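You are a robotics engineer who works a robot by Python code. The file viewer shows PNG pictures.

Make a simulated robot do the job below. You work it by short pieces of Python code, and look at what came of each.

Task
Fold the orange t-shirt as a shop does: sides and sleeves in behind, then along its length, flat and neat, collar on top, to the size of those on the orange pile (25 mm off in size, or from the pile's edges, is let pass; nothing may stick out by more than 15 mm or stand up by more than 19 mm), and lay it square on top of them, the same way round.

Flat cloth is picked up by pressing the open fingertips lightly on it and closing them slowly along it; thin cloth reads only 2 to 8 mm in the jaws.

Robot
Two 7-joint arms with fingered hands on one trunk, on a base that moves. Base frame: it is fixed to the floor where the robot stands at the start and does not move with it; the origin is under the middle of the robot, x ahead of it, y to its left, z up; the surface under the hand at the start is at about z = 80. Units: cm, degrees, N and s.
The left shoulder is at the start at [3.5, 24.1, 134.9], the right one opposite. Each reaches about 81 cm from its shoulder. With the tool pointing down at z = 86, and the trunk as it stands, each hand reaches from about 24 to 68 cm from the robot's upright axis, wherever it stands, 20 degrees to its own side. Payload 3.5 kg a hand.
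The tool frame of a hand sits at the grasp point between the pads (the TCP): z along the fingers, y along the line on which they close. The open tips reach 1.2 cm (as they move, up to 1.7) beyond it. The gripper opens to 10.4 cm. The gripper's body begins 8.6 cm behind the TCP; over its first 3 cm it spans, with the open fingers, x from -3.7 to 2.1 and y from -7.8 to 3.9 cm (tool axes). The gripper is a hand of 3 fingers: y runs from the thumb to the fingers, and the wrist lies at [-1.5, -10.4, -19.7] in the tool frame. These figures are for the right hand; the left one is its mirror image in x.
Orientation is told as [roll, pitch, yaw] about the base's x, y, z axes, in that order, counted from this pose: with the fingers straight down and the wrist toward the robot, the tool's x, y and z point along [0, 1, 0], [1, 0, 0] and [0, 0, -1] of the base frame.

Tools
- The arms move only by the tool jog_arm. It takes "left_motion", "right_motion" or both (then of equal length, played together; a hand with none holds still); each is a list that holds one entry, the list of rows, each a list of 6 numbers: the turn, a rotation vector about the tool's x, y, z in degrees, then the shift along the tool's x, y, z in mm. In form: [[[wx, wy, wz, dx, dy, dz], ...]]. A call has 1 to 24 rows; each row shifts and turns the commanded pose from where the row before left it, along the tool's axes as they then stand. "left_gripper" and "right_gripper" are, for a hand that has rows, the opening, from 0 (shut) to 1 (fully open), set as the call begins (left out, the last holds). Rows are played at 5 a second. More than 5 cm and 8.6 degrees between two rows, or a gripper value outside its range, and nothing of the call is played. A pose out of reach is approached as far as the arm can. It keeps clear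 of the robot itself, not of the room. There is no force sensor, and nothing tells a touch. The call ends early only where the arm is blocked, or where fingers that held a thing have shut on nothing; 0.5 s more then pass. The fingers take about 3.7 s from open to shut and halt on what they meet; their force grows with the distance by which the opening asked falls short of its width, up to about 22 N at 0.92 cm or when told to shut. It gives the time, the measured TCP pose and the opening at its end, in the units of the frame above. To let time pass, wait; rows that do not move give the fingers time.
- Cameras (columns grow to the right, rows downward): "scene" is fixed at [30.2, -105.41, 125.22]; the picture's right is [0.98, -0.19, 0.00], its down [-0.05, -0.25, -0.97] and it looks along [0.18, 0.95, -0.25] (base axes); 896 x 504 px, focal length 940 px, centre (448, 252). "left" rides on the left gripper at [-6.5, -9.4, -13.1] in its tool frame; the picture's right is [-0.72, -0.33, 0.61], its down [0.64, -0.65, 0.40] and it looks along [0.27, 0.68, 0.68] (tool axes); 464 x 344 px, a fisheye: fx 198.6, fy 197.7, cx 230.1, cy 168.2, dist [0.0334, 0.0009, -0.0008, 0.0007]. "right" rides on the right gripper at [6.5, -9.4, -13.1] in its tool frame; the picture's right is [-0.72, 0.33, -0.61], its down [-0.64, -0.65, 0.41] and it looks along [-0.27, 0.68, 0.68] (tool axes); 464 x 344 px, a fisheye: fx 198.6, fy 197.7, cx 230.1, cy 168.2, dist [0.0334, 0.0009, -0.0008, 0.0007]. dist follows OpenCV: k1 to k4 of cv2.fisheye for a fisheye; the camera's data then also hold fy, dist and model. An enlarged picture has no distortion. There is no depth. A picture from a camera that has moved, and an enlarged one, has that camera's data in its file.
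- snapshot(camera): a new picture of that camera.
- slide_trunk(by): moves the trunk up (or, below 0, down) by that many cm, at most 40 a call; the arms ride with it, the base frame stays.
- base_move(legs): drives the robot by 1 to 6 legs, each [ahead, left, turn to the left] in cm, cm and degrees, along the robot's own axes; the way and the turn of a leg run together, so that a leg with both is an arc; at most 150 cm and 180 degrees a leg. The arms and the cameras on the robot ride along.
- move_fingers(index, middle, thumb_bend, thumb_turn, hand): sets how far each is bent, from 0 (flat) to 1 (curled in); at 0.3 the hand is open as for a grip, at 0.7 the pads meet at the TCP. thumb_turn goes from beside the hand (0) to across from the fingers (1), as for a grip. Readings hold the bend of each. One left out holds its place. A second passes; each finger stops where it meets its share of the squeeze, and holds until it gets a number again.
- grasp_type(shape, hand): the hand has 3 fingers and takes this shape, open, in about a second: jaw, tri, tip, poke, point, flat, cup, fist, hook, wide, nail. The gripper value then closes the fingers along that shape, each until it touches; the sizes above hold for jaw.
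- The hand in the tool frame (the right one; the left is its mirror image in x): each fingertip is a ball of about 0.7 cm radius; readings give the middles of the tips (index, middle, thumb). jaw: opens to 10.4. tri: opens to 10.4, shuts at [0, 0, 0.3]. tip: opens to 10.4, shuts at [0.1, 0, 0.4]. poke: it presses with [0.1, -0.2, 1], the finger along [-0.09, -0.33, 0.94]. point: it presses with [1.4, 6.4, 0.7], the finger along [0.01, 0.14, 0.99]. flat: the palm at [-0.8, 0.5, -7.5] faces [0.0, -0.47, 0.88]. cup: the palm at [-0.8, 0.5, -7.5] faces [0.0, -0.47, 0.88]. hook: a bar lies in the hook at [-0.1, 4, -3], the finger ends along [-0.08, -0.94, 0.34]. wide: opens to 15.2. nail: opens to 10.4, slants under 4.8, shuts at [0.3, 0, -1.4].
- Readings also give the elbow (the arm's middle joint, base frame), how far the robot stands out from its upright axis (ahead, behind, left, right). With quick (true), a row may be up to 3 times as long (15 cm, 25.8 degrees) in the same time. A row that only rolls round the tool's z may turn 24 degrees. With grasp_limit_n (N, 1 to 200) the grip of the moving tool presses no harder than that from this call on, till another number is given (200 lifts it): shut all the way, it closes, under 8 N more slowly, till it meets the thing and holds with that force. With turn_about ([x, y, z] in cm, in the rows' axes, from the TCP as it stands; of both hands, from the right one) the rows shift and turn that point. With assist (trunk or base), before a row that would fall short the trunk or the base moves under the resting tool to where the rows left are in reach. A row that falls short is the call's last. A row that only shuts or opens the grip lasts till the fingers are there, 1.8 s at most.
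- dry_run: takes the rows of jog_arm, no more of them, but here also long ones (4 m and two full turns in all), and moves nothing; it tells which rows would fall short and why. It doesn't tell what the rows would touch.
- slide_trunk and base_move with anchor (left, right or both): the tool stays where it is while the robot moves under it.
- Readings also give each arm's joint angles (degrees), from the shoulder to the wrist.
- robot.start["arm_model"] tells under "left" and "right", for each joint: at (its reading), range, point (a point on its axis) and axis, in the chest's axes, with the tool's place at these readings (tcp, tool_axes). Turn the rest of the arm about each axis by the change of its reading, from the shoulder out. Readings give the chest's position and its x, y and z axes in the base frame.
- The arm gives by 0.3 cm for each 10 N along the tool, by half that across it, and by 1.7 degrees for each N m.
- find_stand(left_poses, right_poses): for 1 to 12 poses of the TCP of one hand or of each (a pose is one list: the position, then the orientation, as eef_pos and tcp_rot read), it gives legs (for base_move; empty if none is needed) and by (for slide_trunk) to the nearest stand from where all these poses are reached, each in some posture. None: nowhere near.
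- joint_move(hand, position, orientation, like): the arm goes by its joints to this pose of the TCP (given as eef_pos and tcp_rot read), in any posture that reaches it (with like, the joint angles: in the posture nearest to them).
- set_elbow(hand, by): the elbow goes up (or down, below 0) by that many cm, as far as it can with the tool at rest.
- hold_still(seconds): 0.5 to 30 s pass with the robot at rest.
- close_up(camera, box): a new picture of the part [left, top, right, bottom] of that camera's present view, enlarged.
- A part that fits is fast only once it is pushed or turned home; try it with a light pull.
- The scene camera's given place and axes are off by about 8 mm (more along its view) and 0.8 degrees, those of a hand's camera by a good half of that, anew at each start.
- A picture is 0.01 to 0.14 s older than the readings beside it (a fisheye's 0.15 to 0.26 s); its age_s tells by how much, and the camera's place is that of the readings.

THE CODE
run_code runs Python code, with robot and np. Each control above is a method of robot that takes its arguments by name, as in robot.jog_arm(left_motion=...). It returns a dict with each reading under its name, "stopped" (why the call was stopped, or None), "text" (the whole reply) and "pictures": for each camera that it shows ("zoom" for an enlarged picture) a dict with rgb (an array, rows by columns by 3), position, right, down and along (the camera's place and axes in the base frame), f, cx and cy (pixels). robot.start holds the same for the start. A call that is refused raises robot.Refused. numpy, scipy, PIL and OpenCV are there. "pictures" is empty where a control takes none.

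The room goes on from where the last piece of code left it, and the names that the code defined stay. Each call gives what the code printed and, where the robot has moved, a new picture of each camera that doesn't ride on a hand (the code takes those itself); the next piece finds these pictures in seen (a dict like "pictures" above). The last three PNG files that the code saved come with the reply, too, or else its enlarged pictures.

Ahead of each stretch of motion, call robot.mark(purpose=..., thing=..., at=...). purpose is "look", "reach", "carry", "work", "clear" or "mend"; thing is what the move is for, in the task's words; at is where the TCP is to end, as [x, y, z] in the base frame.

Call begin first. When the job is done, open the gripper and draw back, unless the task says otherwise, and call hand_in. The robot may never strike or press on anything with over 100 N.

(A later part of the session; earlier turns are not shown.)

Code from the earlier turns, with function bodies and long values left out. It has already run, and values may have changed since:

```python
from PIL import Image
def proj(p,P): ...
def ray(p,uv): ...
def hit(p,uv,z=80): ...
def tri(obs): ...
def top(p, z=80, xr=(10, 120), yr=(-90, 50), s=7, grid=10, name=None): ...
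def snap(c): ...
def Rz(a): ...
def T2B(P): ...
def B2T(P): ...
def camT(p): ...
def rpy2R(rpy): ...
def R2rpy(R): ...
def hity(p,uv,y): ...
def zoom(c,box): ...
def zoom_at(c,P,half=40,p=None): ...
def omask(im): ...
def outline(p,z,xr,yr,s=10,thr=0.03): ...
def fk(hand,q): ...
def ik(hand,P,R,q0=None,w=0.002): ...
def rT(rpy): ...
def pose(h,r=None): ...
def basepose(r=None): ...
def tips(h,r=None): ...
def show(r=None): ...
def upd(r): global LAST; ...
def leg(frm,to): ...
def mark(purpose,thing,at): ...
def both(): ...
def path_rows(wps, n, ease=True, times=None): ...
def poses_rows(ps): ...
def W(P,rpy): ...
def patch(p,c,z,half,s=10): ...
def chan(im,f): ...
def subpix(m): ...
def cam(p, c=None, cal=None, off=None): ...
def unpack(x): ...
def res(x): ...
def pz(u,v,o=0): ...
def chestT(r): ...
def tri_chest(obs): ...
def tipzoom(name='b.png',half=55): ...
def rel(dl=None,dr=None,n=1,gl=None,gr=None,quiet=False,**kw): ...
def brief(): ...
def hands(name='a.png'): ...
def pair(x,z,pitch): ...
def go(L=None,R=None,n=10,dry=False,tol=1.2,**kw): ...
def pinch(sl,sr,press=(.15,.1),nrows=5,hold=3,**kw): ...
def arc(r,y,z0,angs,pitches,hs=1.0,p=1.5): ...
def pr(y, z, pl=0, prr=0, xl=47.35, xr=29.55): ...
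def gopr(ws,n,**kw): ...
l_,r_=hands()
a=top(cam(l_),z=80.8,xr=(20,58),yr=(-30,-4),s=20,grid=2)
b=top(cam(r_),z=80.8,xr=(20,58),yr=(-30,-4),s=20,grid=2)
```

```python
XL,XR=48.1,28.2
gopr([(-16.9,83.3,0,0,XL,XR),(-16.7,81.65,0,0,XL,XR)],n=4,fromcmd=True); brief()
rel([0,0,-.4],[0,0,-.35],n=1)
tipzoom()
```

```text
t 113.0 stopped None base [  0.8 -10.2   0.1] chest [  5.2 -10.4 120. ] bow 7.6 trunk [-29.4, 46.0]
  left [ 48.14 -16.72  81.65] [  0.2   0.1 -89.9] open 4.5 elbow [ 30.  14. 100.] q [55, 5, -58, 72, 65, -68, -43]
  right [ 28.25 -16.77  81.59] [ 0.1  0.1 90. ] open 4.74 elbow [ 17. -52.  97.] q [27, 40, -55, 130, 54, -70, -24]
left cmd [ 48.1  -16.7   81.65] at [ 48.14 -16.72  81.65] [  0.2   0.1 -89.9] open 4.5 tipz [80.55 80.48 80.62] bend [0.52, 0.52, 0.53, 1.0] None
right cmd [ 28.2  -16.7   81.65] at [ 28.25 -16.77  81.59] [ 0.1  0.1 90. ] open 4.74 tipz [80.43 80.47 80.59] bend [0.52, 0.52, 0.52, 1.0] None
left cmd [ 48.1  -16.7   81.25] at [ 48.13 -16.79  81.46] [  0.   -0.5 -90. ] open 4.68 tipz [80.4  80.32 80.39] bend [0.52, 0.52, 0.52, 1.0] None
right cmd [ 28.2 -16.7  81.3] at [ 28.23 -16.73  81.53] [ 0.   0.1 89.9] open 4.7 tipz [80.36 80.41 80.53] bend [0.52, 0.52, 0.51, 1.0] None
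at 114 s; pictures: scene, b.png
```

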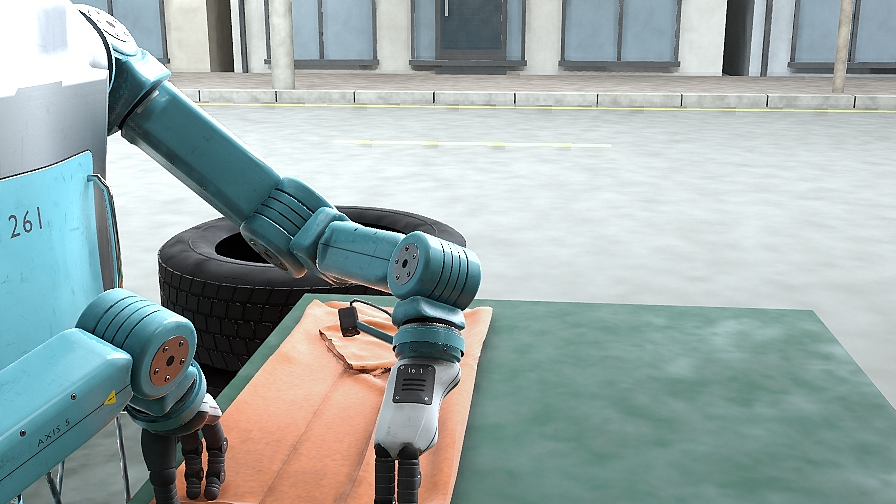

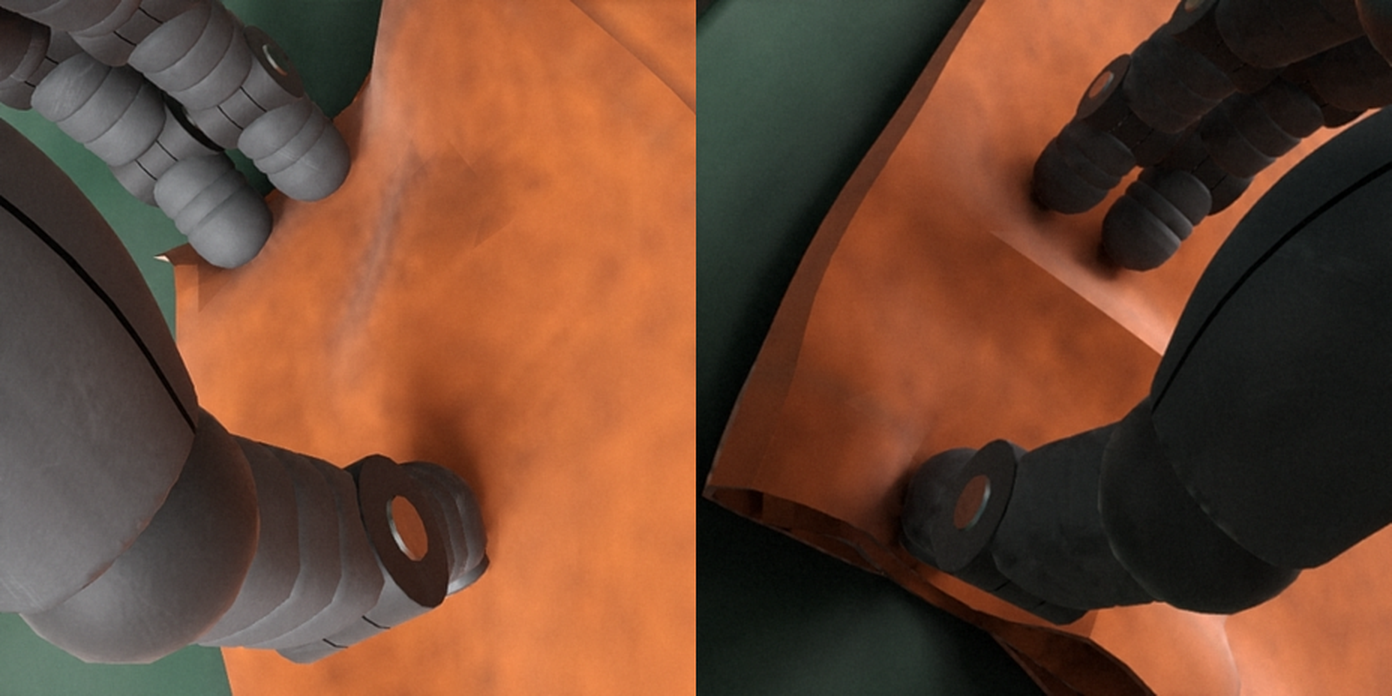

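```python
mark('work','pinch the hem of the orange t-shirt',[28.2,-14.4,81.3])
gopr([(-16.4,81.25,.5,1.5,XL,XR),(-14.4,81.2,1,2,XL,XR),(-14.4,81.2,1,2,XL,XR)],n=12,fromcmd=True,gl=0,gr=0,ease=False,times=[0,1,8,12]); brief()
tipzoom('c.png')
mark('work','fold the orange t-shirt along its length, hem to the shoulders',[28.2,38,83.5])
gopr([(-13.3,84.5,0,2,XL,XR),(-10.5,91,0,3,XL+.1,XR-.1)],n=7,fromcmd=True)
hands(); Image.fromarray(zoom('scene',[140,340,480,500])['rgb']).save('b.png')
```

```text
t 116.8 stopped None base [  0.8 -10.2   0.1] chest [  5.2 -10.4 120. ] bow 7.6 trunk [-29.4, 46.0]
  left [ 48.18 -14.56  81.54] [  0.1   0.6 -90.1] open 0.0 elbow [ 30.  16. 100.] q [55, 9, -58, 74, 67, -68, -43]
  right [ 28.25 -14.46  81.52] [-0.2 -1.6 89.9] open 0.0 elbow [ 18. -50.  96.] q [27, 36, -56, 128, 52, -69, -23]
left cmd [ 48.1 -14.4  81.2] at [ 48.18 -14.56  81.54] [  0.1   0.6 -90.1] open 0.0 tipz [80.33 80.42 80.47] bend [0.69, 0.7, 0.68, 1.0] None
right cmd [ 28.2 -14.4  81.2] at [ 28.25 -14.46  81.52] [-0.2 -1.6 89.9] open 0.0 tipz [80.48 80.53 80.6 ] bend [0.71, 0.72, 0.62, 1.0] None
t 118.8 stopped None base [  0.8 -10.2   0.1] chest [  5.3 -10.4 120. ] bow 7.6 trunk [-29.4, 46.0]
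  left [ 48.27 -10.51  90.93] [  0.    0.2 -90. ] open 0.0 elbow [ 32.  20. 103.] q [61, 16, -53, 88, 73, -79, -35]
  right [ 28.15 -10.56  90.91] [ 0.  -2.9 89.9] open 0.0 elbow [ 23. -45.  96.] q [38, 26, -54, 136, 56, -84, -9]
at 119 s; pictures: scene, c.png, a.png, b.png
```

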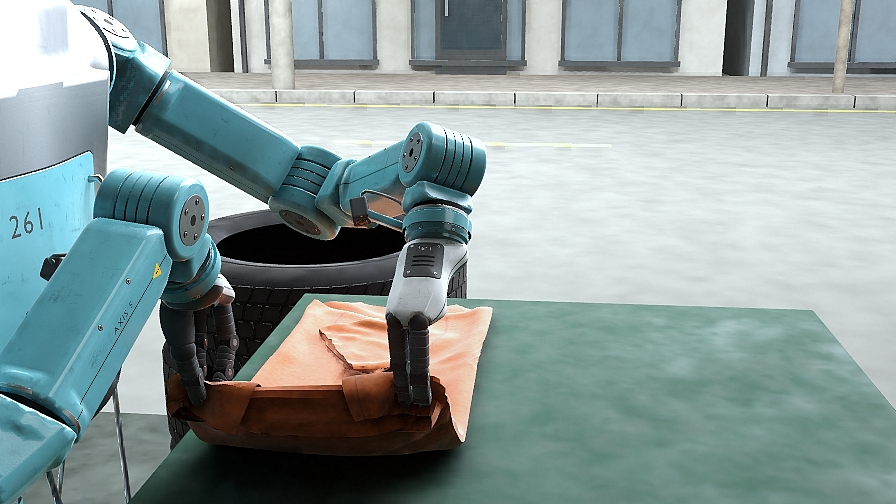

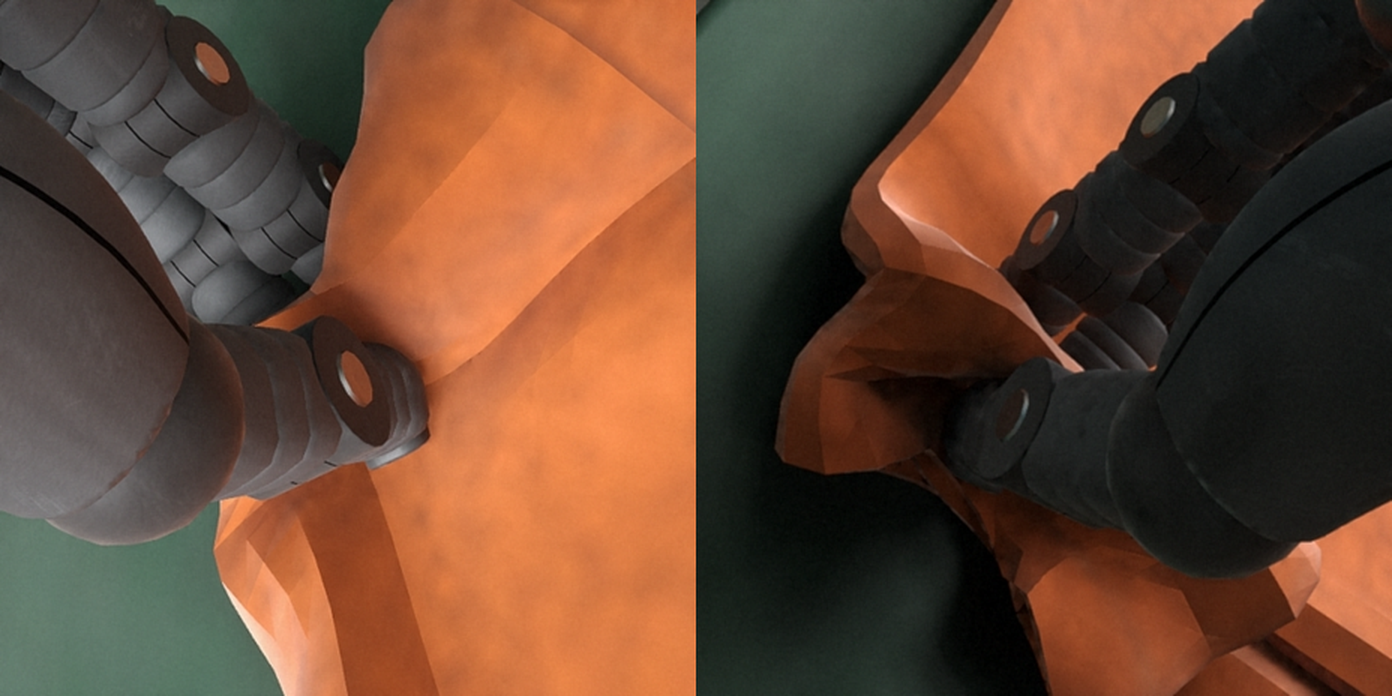

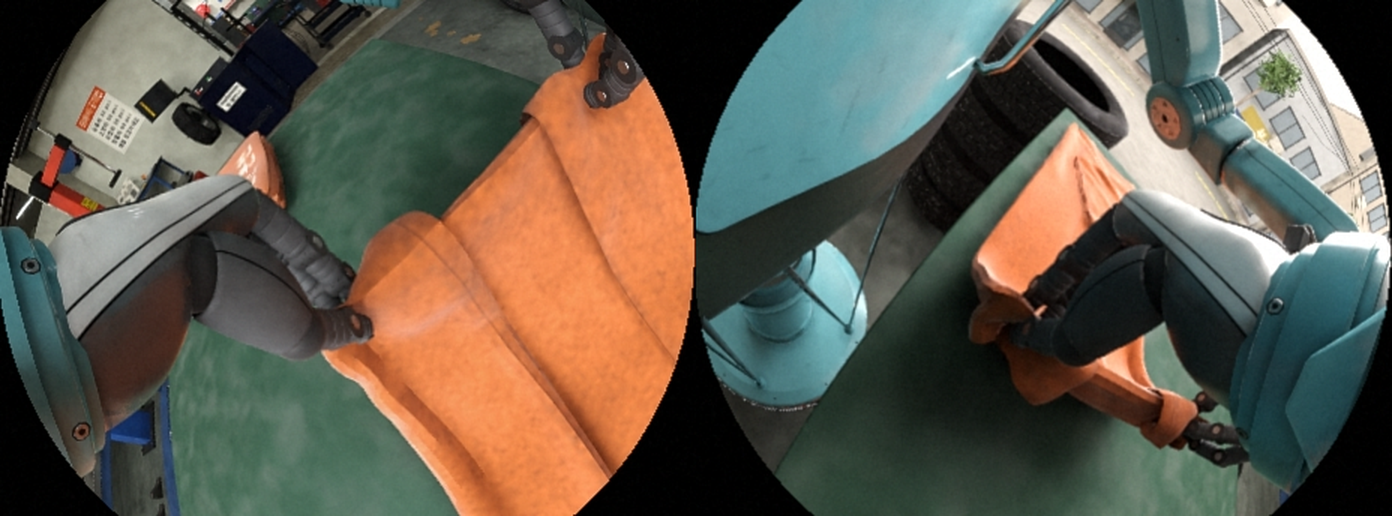

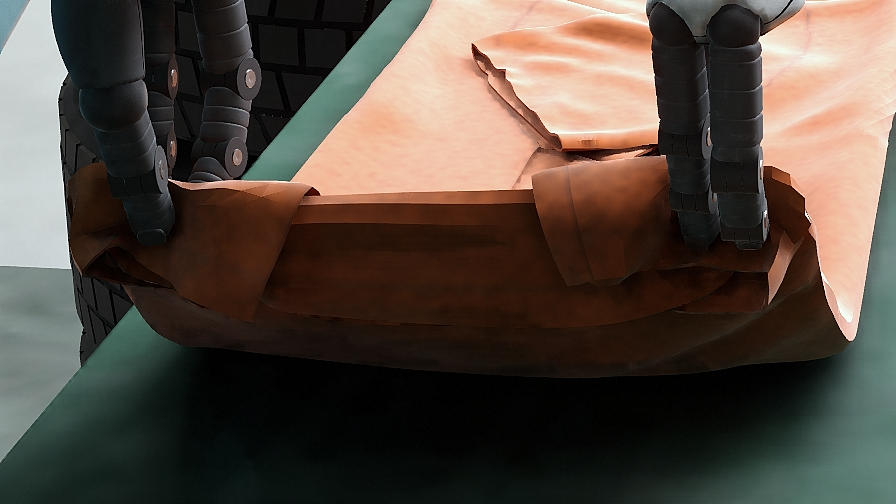

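```python
XL,XR=48.2,28.1
gopr([(-5.8,98,0,8,XL,XR)],n=5,fromcmd=True)
bx,by,bh=basepose()
upd(robot.base_move(legs=[leg((bx,by,bh),(bx-.3,by+30,0))])); show()
hands(); Image.fromarray(zoom('scene',[230,180,560,504])['rgb']).save('b.png')
```

```text
t 120.6 stopped None base [  0.8 -10.2   0.1] chest [  5.2 -10.4 120. ] bow 7.6 trunk [-29.4, 46.0]
  left [48.24 -5.88 97.91] [  0.1   0.2 -90.1] open 0.0 elbow [ 32.  23. 106.] q [65, 22, -47, 95, 80, -87, -32]
  right [28.14 -5.87 97.95] [ 0.2 -8.1 89.9] open 0.0 elbow [ 27. -40.  98.] q [46, 15, -52, 135, 59, -89, 0]
t 123.0 stopped None base [ 0.1 19.3  0.1] chest [  4.9  19.5 120. ] bow 7.6 trunk [-29.4, 46.0]
  left [47.96 23.94 97.89] [  0.1  -0.1 -90.2] open 0.0 elbow [ 32.  53. 106.] q [65, 22, -47, 94, 80, -87, -33]
  right [27.81 23.95 97.93] [ 0.2 -8.  89.8] open 0.0 elbow [ 27. -10.  98.] q [46, 15, -52, 135, 59, -89, 0]
at 123 s; pictures: scene, a.png, b.png
```

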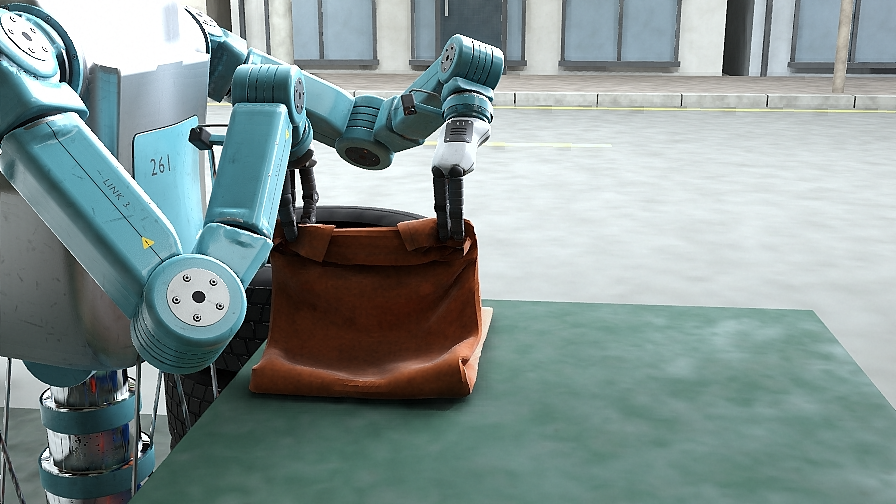

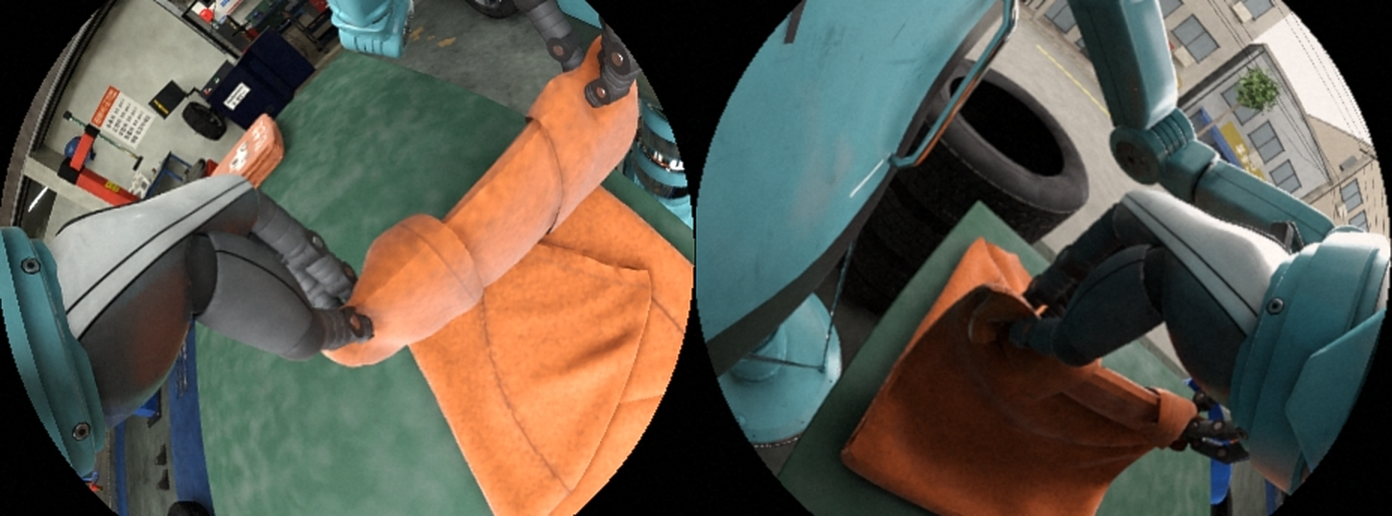

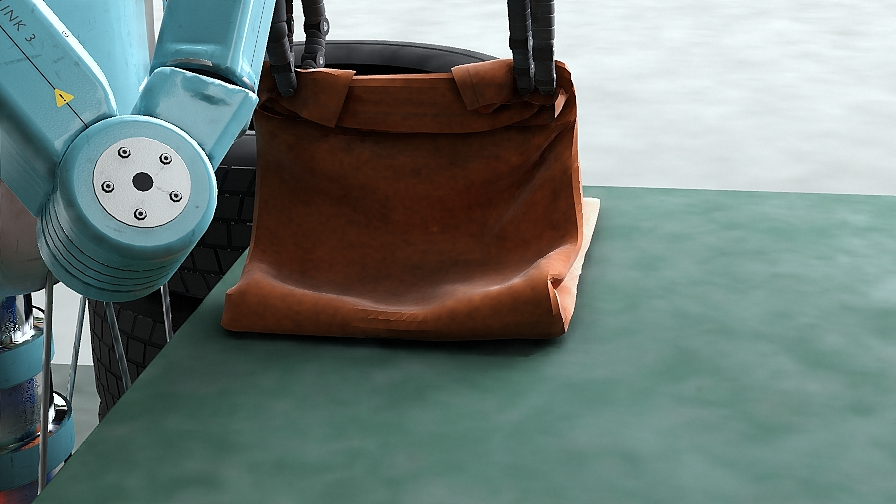

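```python
S=cam(snap('scene')); print(hit(S,(252,393),80.3).round(1),hit(S,(468,399),80.3).round(1))
XL,XR=48.5,28.4
gopr([(29.5,93,0,5,XL,XR),(35,85.8,0,0,XL,XR)],n=10)
S=cam(snap('scene')); 
l_,r_=hands(); Image.fromarray(zoom('scene',[230,240,540,420])['rgb']).save('b.png')
a=top(cam(l_),z=81.5,xr=(20,58),yr=(6,52),s=15,grid=2); b=top(S,z=81,xr=(20,58),yr=(6,52),s=15,grid=2)
Image.fromarray(np.hstack([a,b])).save('c.png')
```

```text
[25.7 10.6 80.3] [51.6 11.6 80.3]
t 126.2 stopped None base [ 0.1 19.3  0.1] chest [  4.9  19.5 120. ] bow 7.6 trunk [-29.4, 46.0]
  left [48.48 34.98 85.77] [  0.   -0.2 -90.2] open 0.0 elbow [ 26.  59. 102.] q [50, 35, -44, 89, 82, -79, -56]
  right [28.37 35.03 85.84] [-0.2 -0.1 90.1] open 0.0 elbow [25. -1. 96.] q [44, -1, -70, 106, 41, -78, -6]
at 126 s; pictures: scene, a.png, b.png, c.png
```

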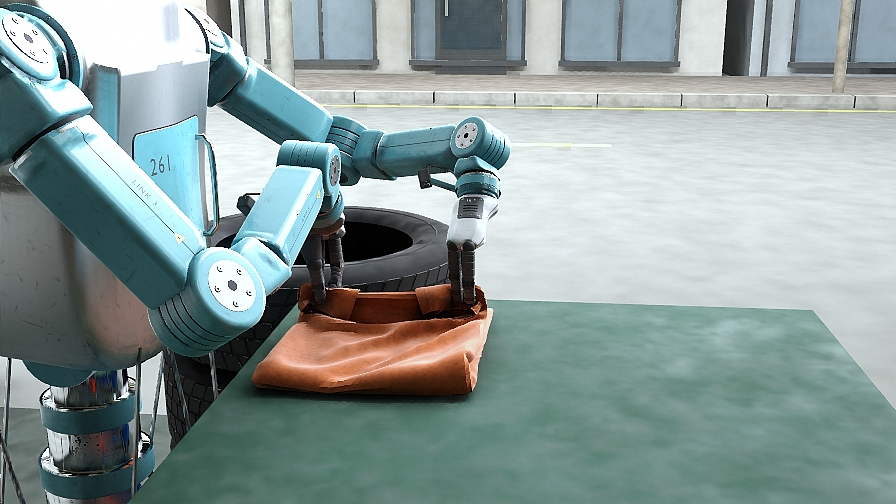

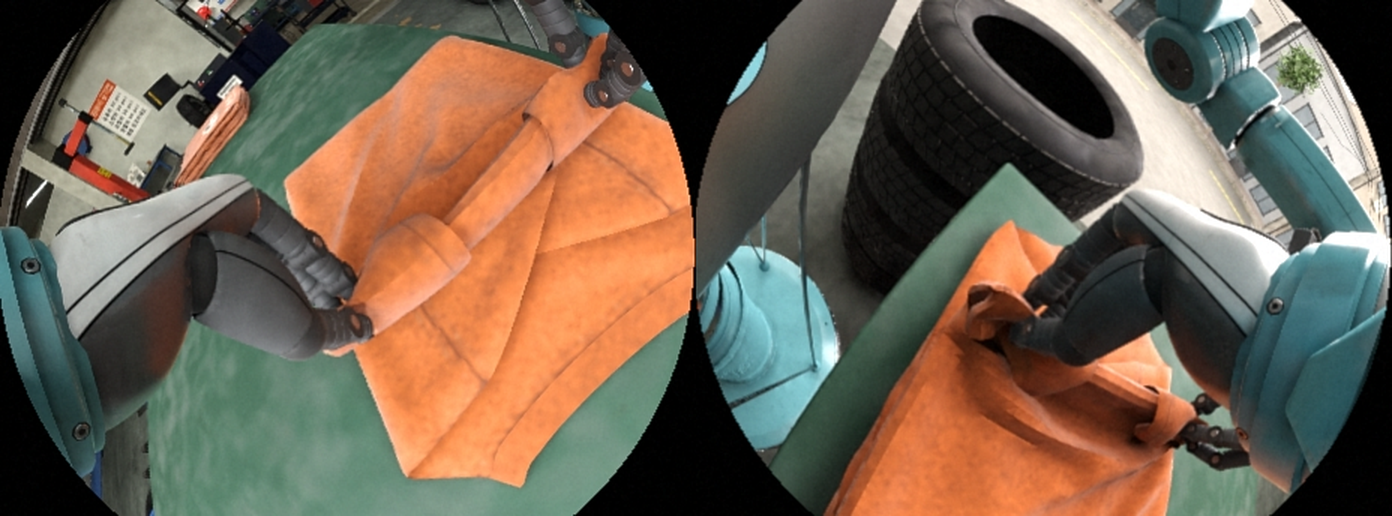

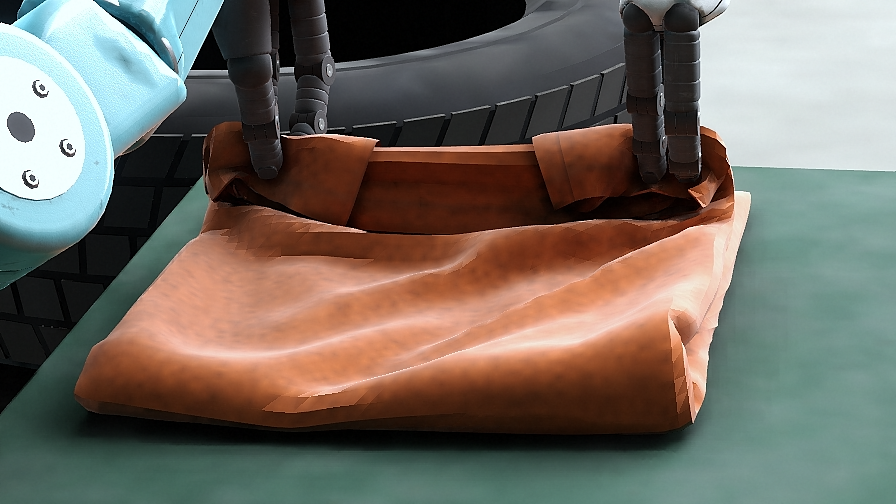

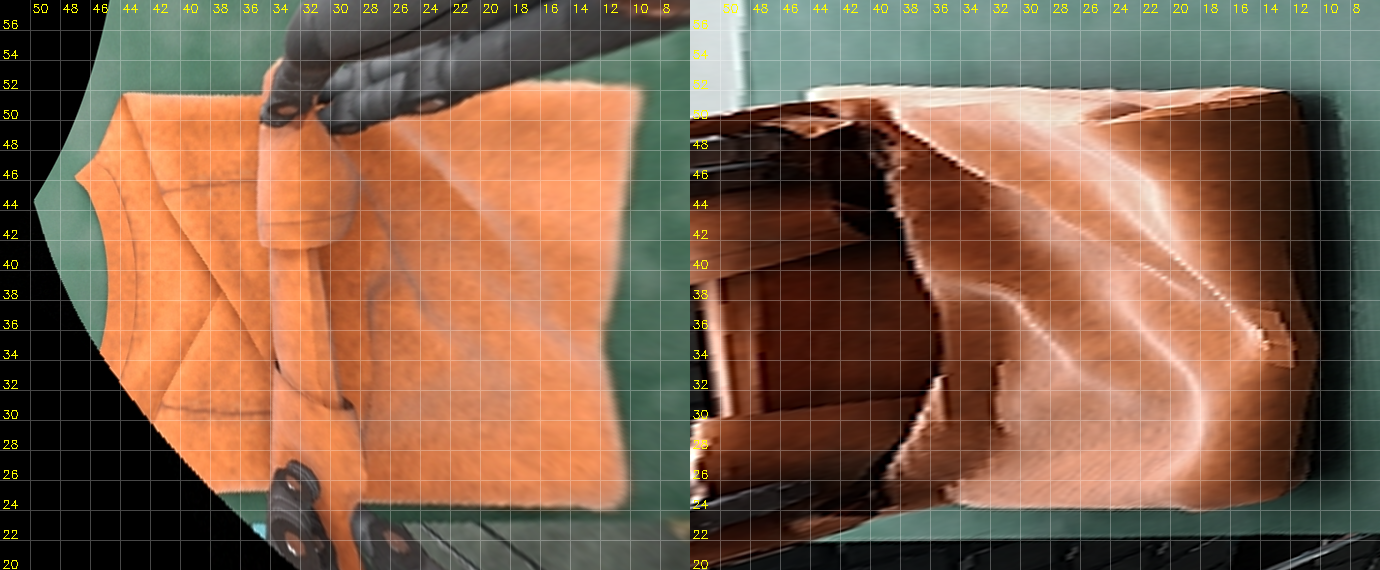

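```python
gopr([(36.4,83.4,0,0,XL,XR)],n=4,fromcmd=True)
gopr([(35.8,84.2,7,7,XL,XR),(35.0,84.6,13,13,XL,XR)],n=12,fromcmd=True,gl=.68,gr=.68,ease=False)
print(tips('left').round(1),tips('right').round(1))
l_,r_=hands(); Image.fromarray(zoom('scene',[230,240,540,420])['rgb']).save('b.png'); tipzoom('c.png',90)
```

```text
t 127.6 stopped None base [ 0.1 19.3  0.1] chest [  4.9  19.5 120. ] bow 7.6 trunk [-29.4, 46.0]
  left [48.49 36.4  83.45] [  0.   -0.2 -90.2] open 0.0 elbow [ 25.  60. 102.] q [48, 36, -44, 86, 83, -78, -60]
  right [28.39 36.44 83.48] [-0.2 -0.2 90.1] open 0.0 elbow [26. -1. 97.] q [46, -1, -76, 100, 42, -71, -4]
t 130.5 stopped None base [ 0.1 19.3  0.1] chest [  4.9  19.5 120. ] bow 7.6 trunk [-29.4, 46.0]
  left [48.51 35.   84.64] [  0.   12.7 -90.1] open 7.22 elbow [ 28.  57. 103.] q [55, 32, -51, 89, 72, -84, -48]
  right [28.41 35.1  84.69] [ -0.  -13.1  90.1] open 7.04 elbow [24. -6. 95.] q [41, 8, -72, 109, 44, -59, -9]
[[48.  30.9 83.3]
 [49.6 31.  83.3]
 [48.5 39.3 85.3]] [[27.8 39.3 85.3]
 [29.5 39.4 85.2]
 [28.4 30.9 83.4]]
at 130 s; pictures: scene, a.png, b.png, c.png
```

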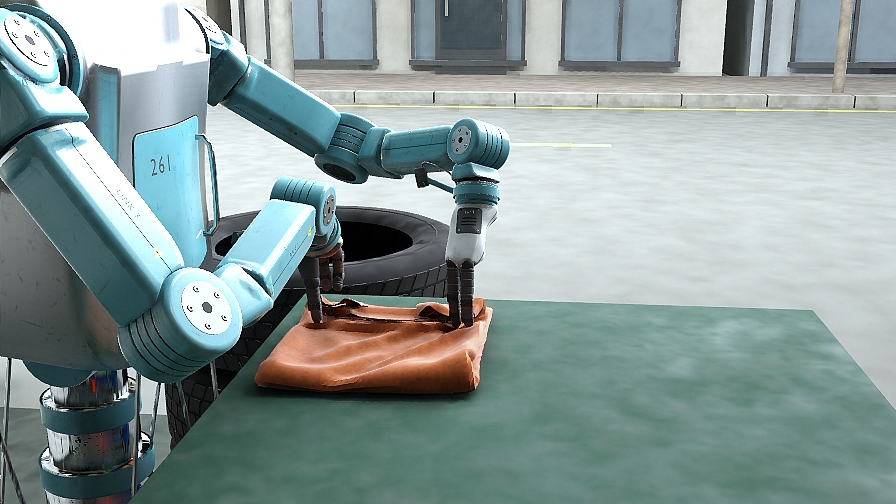

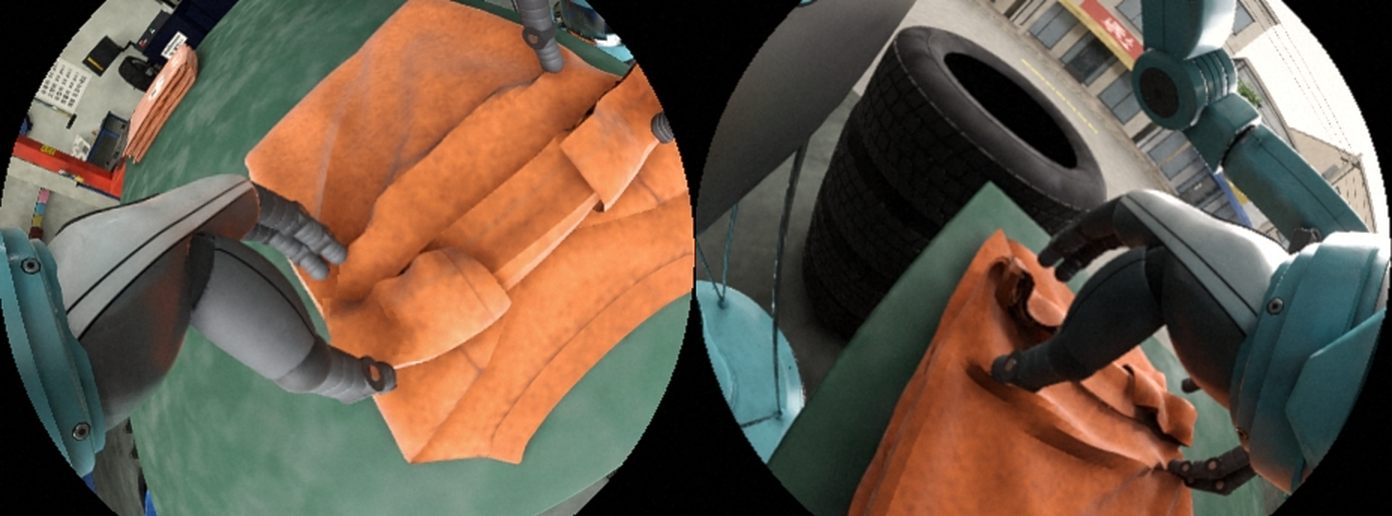

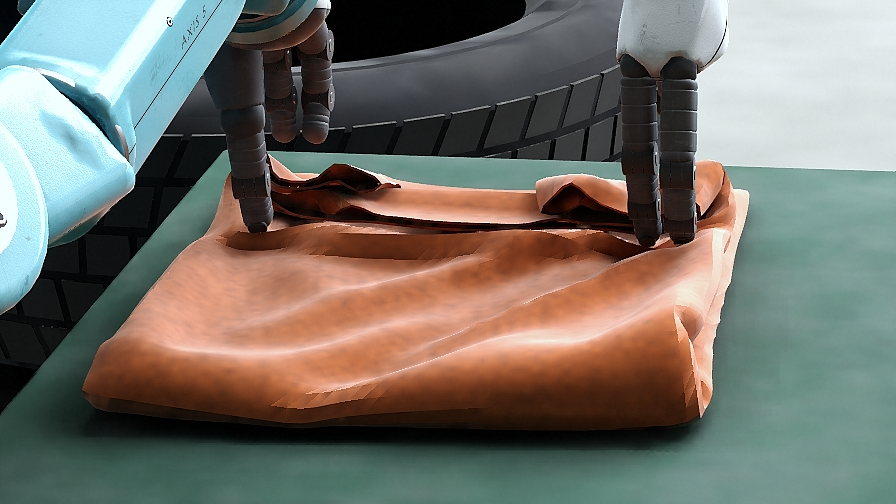

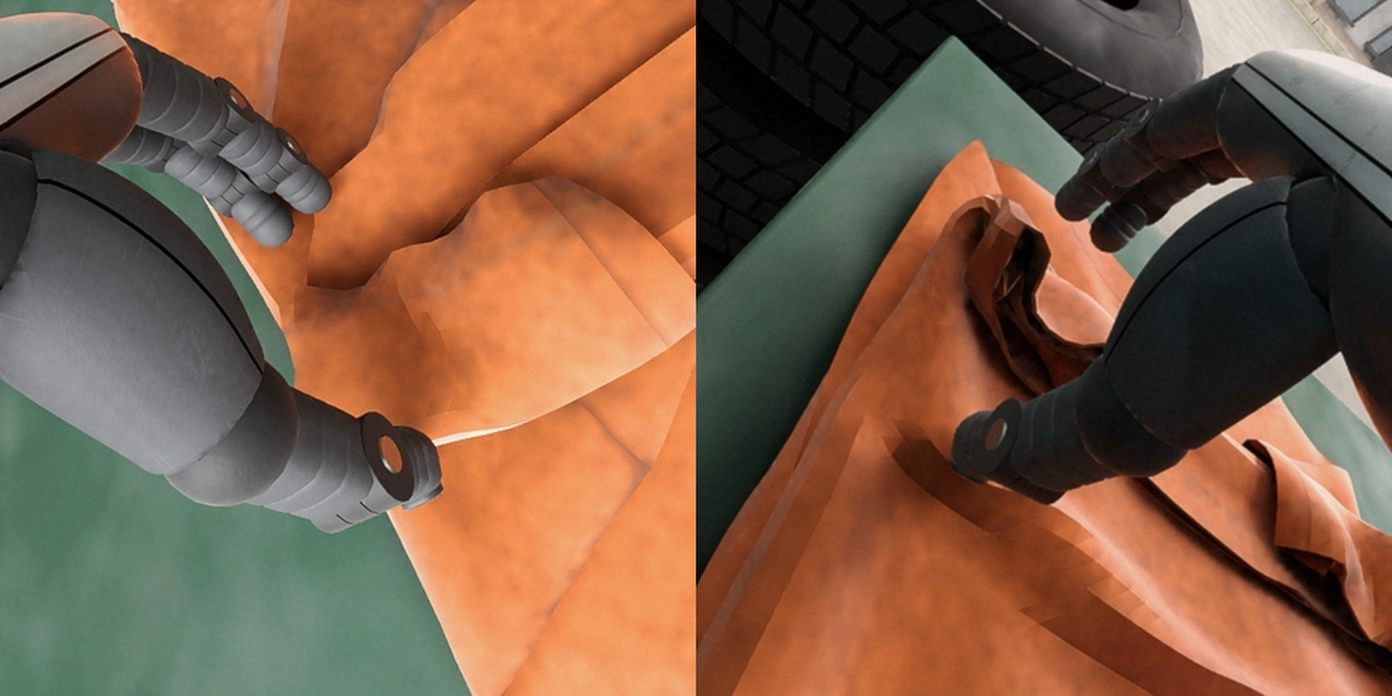

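```python
mark('work','smooth the hem flat onto the shoulders',[28.4,48.5,83.6])
gopr([(36.6,83.75,13,13,XL-.4,XR+.3),(42,83.7,13,13,XL-.4,XR+.3),(48.3,83.5,13,13,XL-.2,XR+.1)],n=17,fromcmd=True,times=[0,2,7,13.3])
print(tips('left').round(1),tips('right').round(1))
l_,r_=hands(); Image.fromarray(zoom('scene',[230,240,540,420])['rgb']).save('b.png'); tipzoom('c.png',90)
```

```text
t 134.4 stopped None base [ 0.1 19.3  0.1] chest [  4.9  19.5 120. ] bow 7.6 trunk [-29.4, 46.0]
  left [48.28 48.29 83.53] [  0.   12.7 -90.1] open 7.24 elbow [ 24.  64. 105.] q [50, 46, -44, 85, 81, -84, -65]
  right [28.48 48.36 83.5 ] [  0.1 -13.1  90.1] open 7.04 elbow [ 28.   6. 100.] q [55, -15, -87, 78, 47, -44, 0]
[[47.8 44.2 82.2]
 [49.4 44.1 82.2]
 [48.3 52.6 84.2]] [[27.9 52.5 84.1]
 [29.6 52.6 84. ]
 [28.5 44.2 82.2]]
at 134 s; pictures: scene, a.png, b.png, c.png
```

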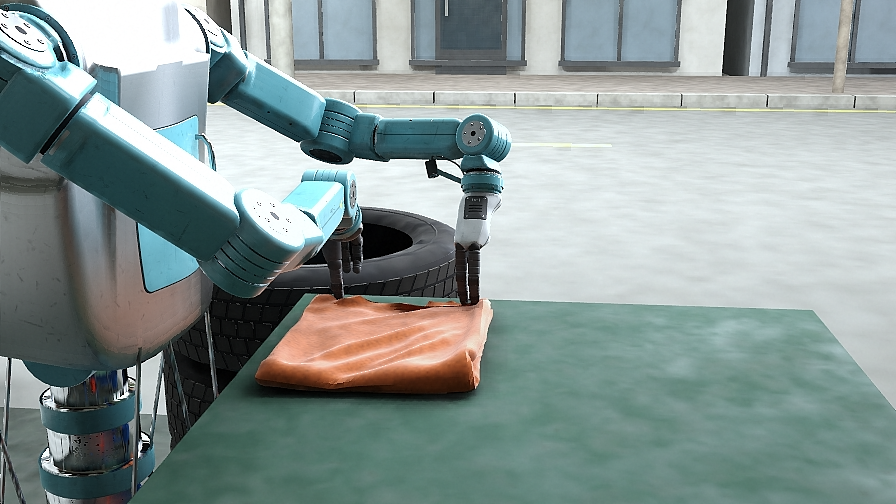

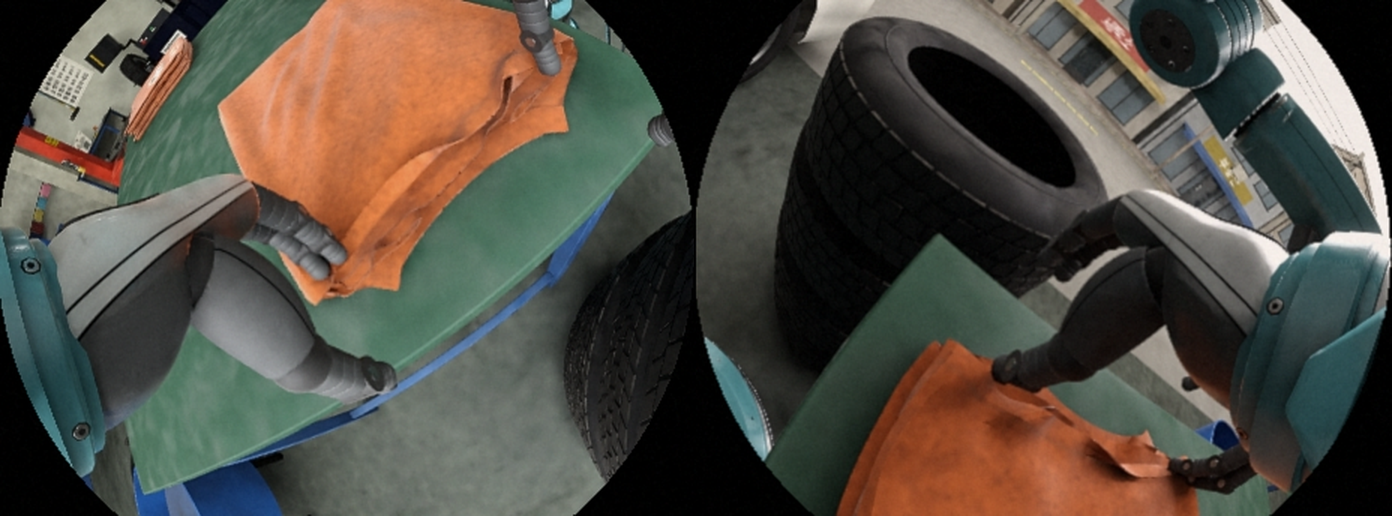

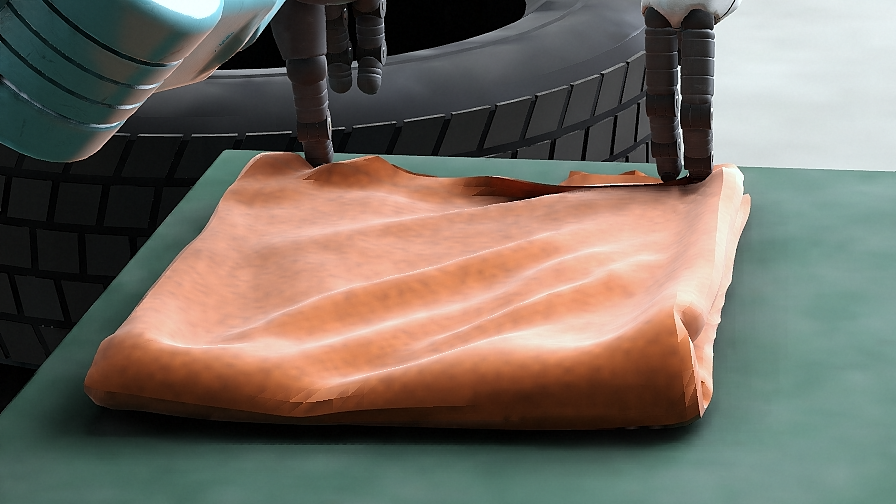

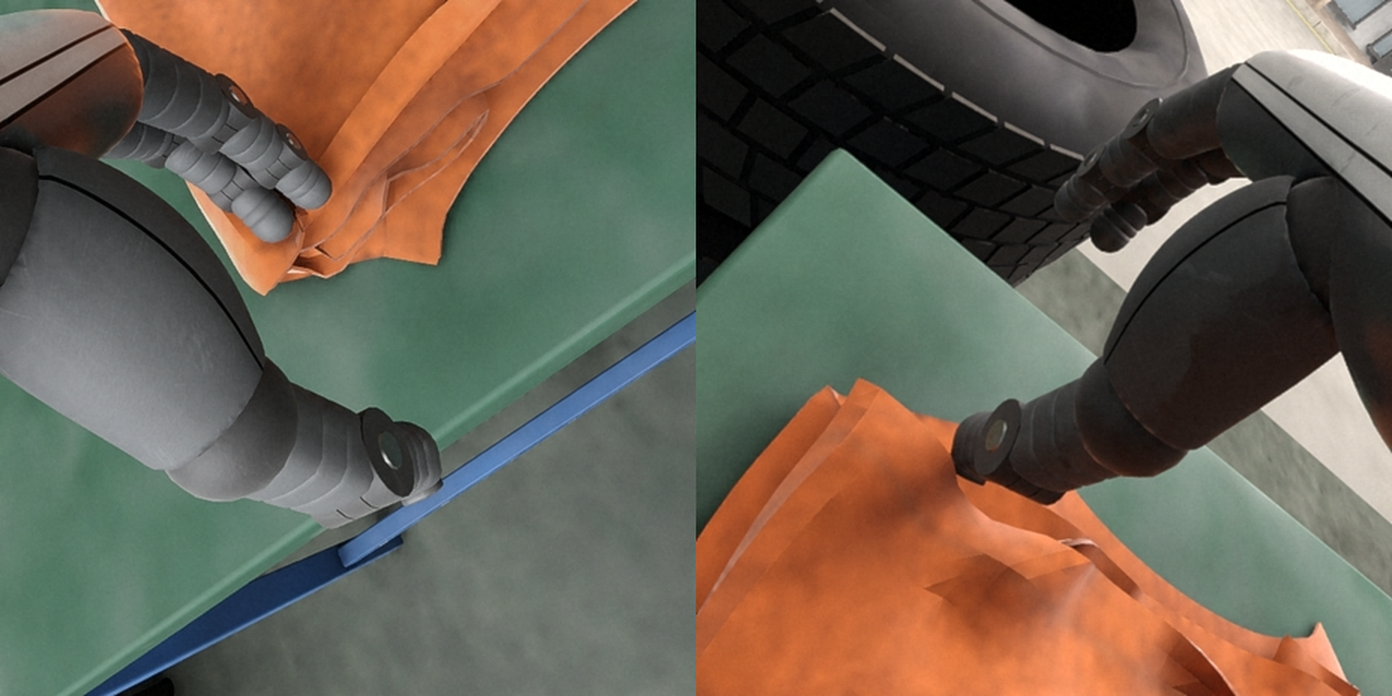

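```python
Zl=zoom('left',[190,10,400,215]); Zl['hand']='left'
Image.fromarray(Zl['rgb']).resize((1000,1000),Image.LANCZOS).save('a.png')
Zl2=zoom('left',[195,100,315,210]); Zl2['hand']='left'; Zl3=zoom('left',[290,20,400,130]); Zl3['hand']='left'
Image.fromarray(np.hstack([Zl2['rgb'],Zl3['rgb']])).resize((1392,696),Image.LANCZOS).save('b.png')
a=top(cam(l_),z=81.8,xr=(20,58),yr=(6,52),s=15,grid=2); b=top(cam(r_),z=81.8,xr=(20,58),yr=(6,52),s=15,grid=2)
Image.fromarray(np.hstack([a,b])).save('c.png')
S=cam(snap('scene'))
for uv in [(256,380),(262,363),(470,345),(476,388),(330,372),(330,389),(430,358),(430,392)]: print(uv,hity(S,uv,12.5).round(1),hity(S,uv,15).round(1))
```

```text
(256, 380) [25.6 12.5 81.2] [24.7 15.  80.1]
(262, 363) [26.5 12.5 83.4] [25.6 15.  82.4]
(470, 345) [51.8 12.5 86.7] [51.5 15.  85.8]
(476, 388) [52.5 12.5 81.3] [52.3 15.  80.3]
(330, 372) [34.8 12.5 82.6] [34.2 15.  81.6]
(330, 389) [34.8 12.5 80.4] [34.1 15.  79.3]
(430, 358) [47.  12.5 84.9] [46.7 15.  83.9]
(430, 392) [47.  12.5 80.6] [46.6 15.  79.5]
at 134 s; pictures: a.png, b.png, c.png
```

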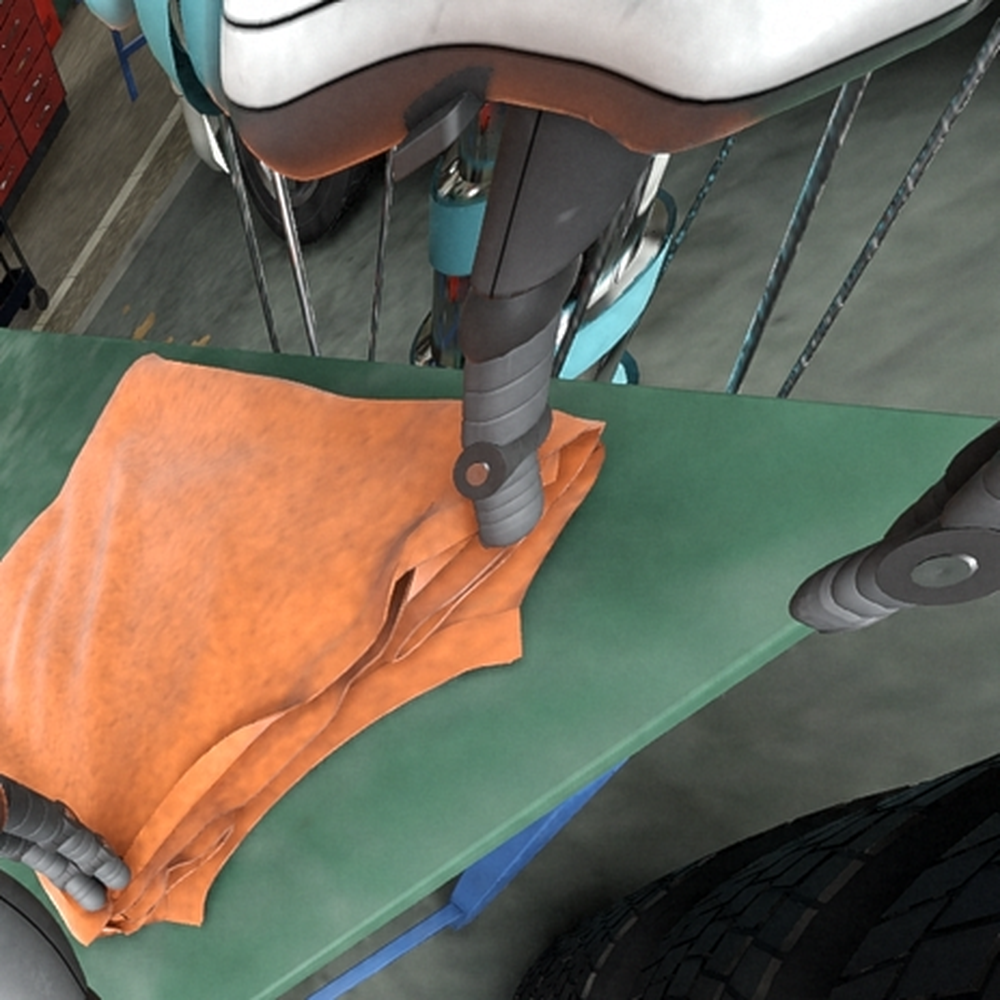

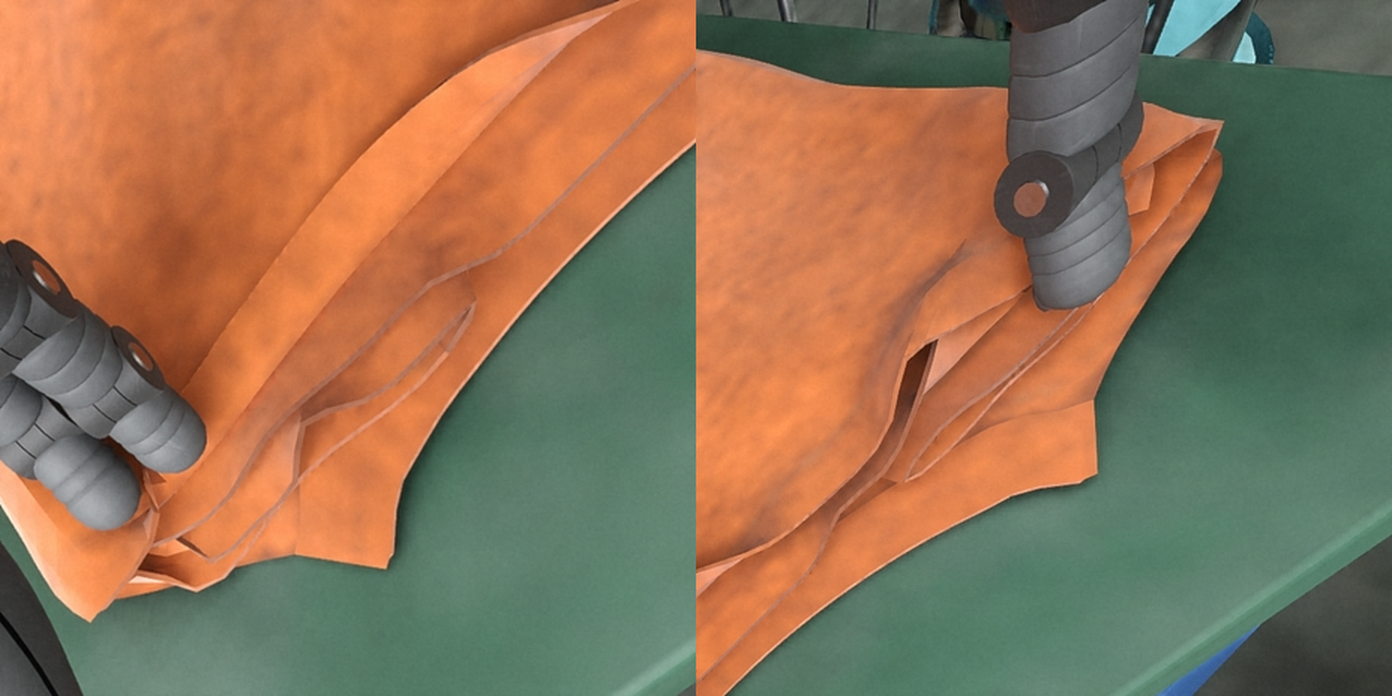

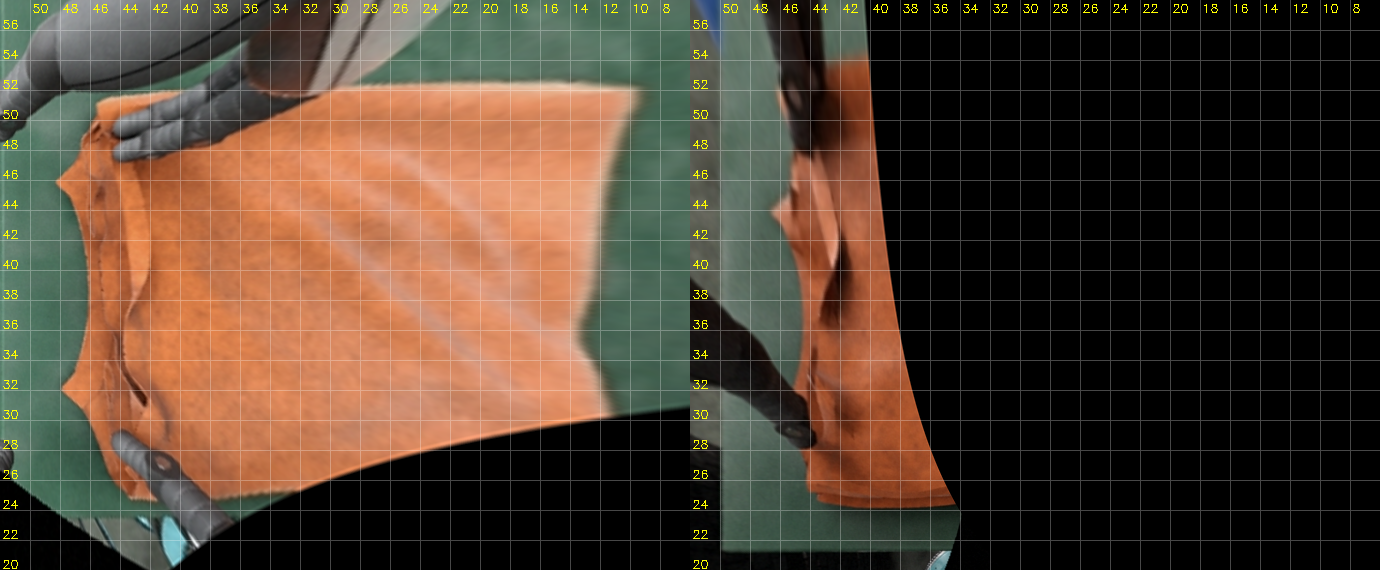

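```python
mark('work','press the cross fold of the orange t-shirt flat',[26.7,13.3,82])
gopr([(46,87,10,10,48.5,28.5),(30,88,4,4,49.5,28),(15,88,0,0,50,27),(13.6,86,0,0,50,26.8)],n=14,fromcmd=True,gl=.06,gr=.06,times=[0,5,20,35,38])
l_,r_=hands('a.png')
gopr([(13.5,82.2,0,0,50,26.8)],n=6,fromcmd=True); brief()
Image.fromarray(zoom('scene',[230,270,540,420])['rgb']).save('b.png'); tipzoom('c.png',90)
```

```text
t 137.5 stopped None base [ 0.1 19.3  0.1] chest [  4.9  19.5 120. ] bow 7.6 trunk [-29.4, 46.0]
  left [50.02 13.54 86.03] [  0.   -0.1 -90.2] open 0.64 elbow [ 32.  44. 102.] q [60, 4, -54, 70, 68, -73, -43]
  right [26.74 13.61 85.99] [ 0.2 -0.1 90.1] open 0.56 elbow [ 25. -25. 106.] q [60, 47, -86, 137, 58, -55, -2]
t 139.0 stopped None base [ 0.1 19.3  0.1] chest [  4.9  19.5 120. ] bow 7.6 trunk [-29.4, 46.0]
  left [50.02 13.49 82.28] [  0.   -0.1 -90.3] open 0.64 elbow [ 31.  43. 101.] q [57, 3, -55, 65, 67, -69, -47]
  right [26.75 13.53 82.25] [ 0.2 -0.1 90.1] open 0.54 elbow [ 24. -24. 105.] q [56, 46, -88, 132, 54, -51, -6]
left cmd [50.  13.5 82.2] at [50.02 13.49 82.28] [  0.   -0.1 -90.3] open 0.64 tipz [81.19 81.17 81.29] bend [0.67, 0.68, 0.67, 1.0] None
right cmd [26.8 13.5 82.2] at [26.75 13.53 82.25] [ 0.2 -0.1 90.1] open 0.54 tipz [81.17 81.14 81.21] bend [0.68, 0.68, 0.68, 1.0] None
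at 139 s; pictures: scene, a.png, b.png, c.png
```

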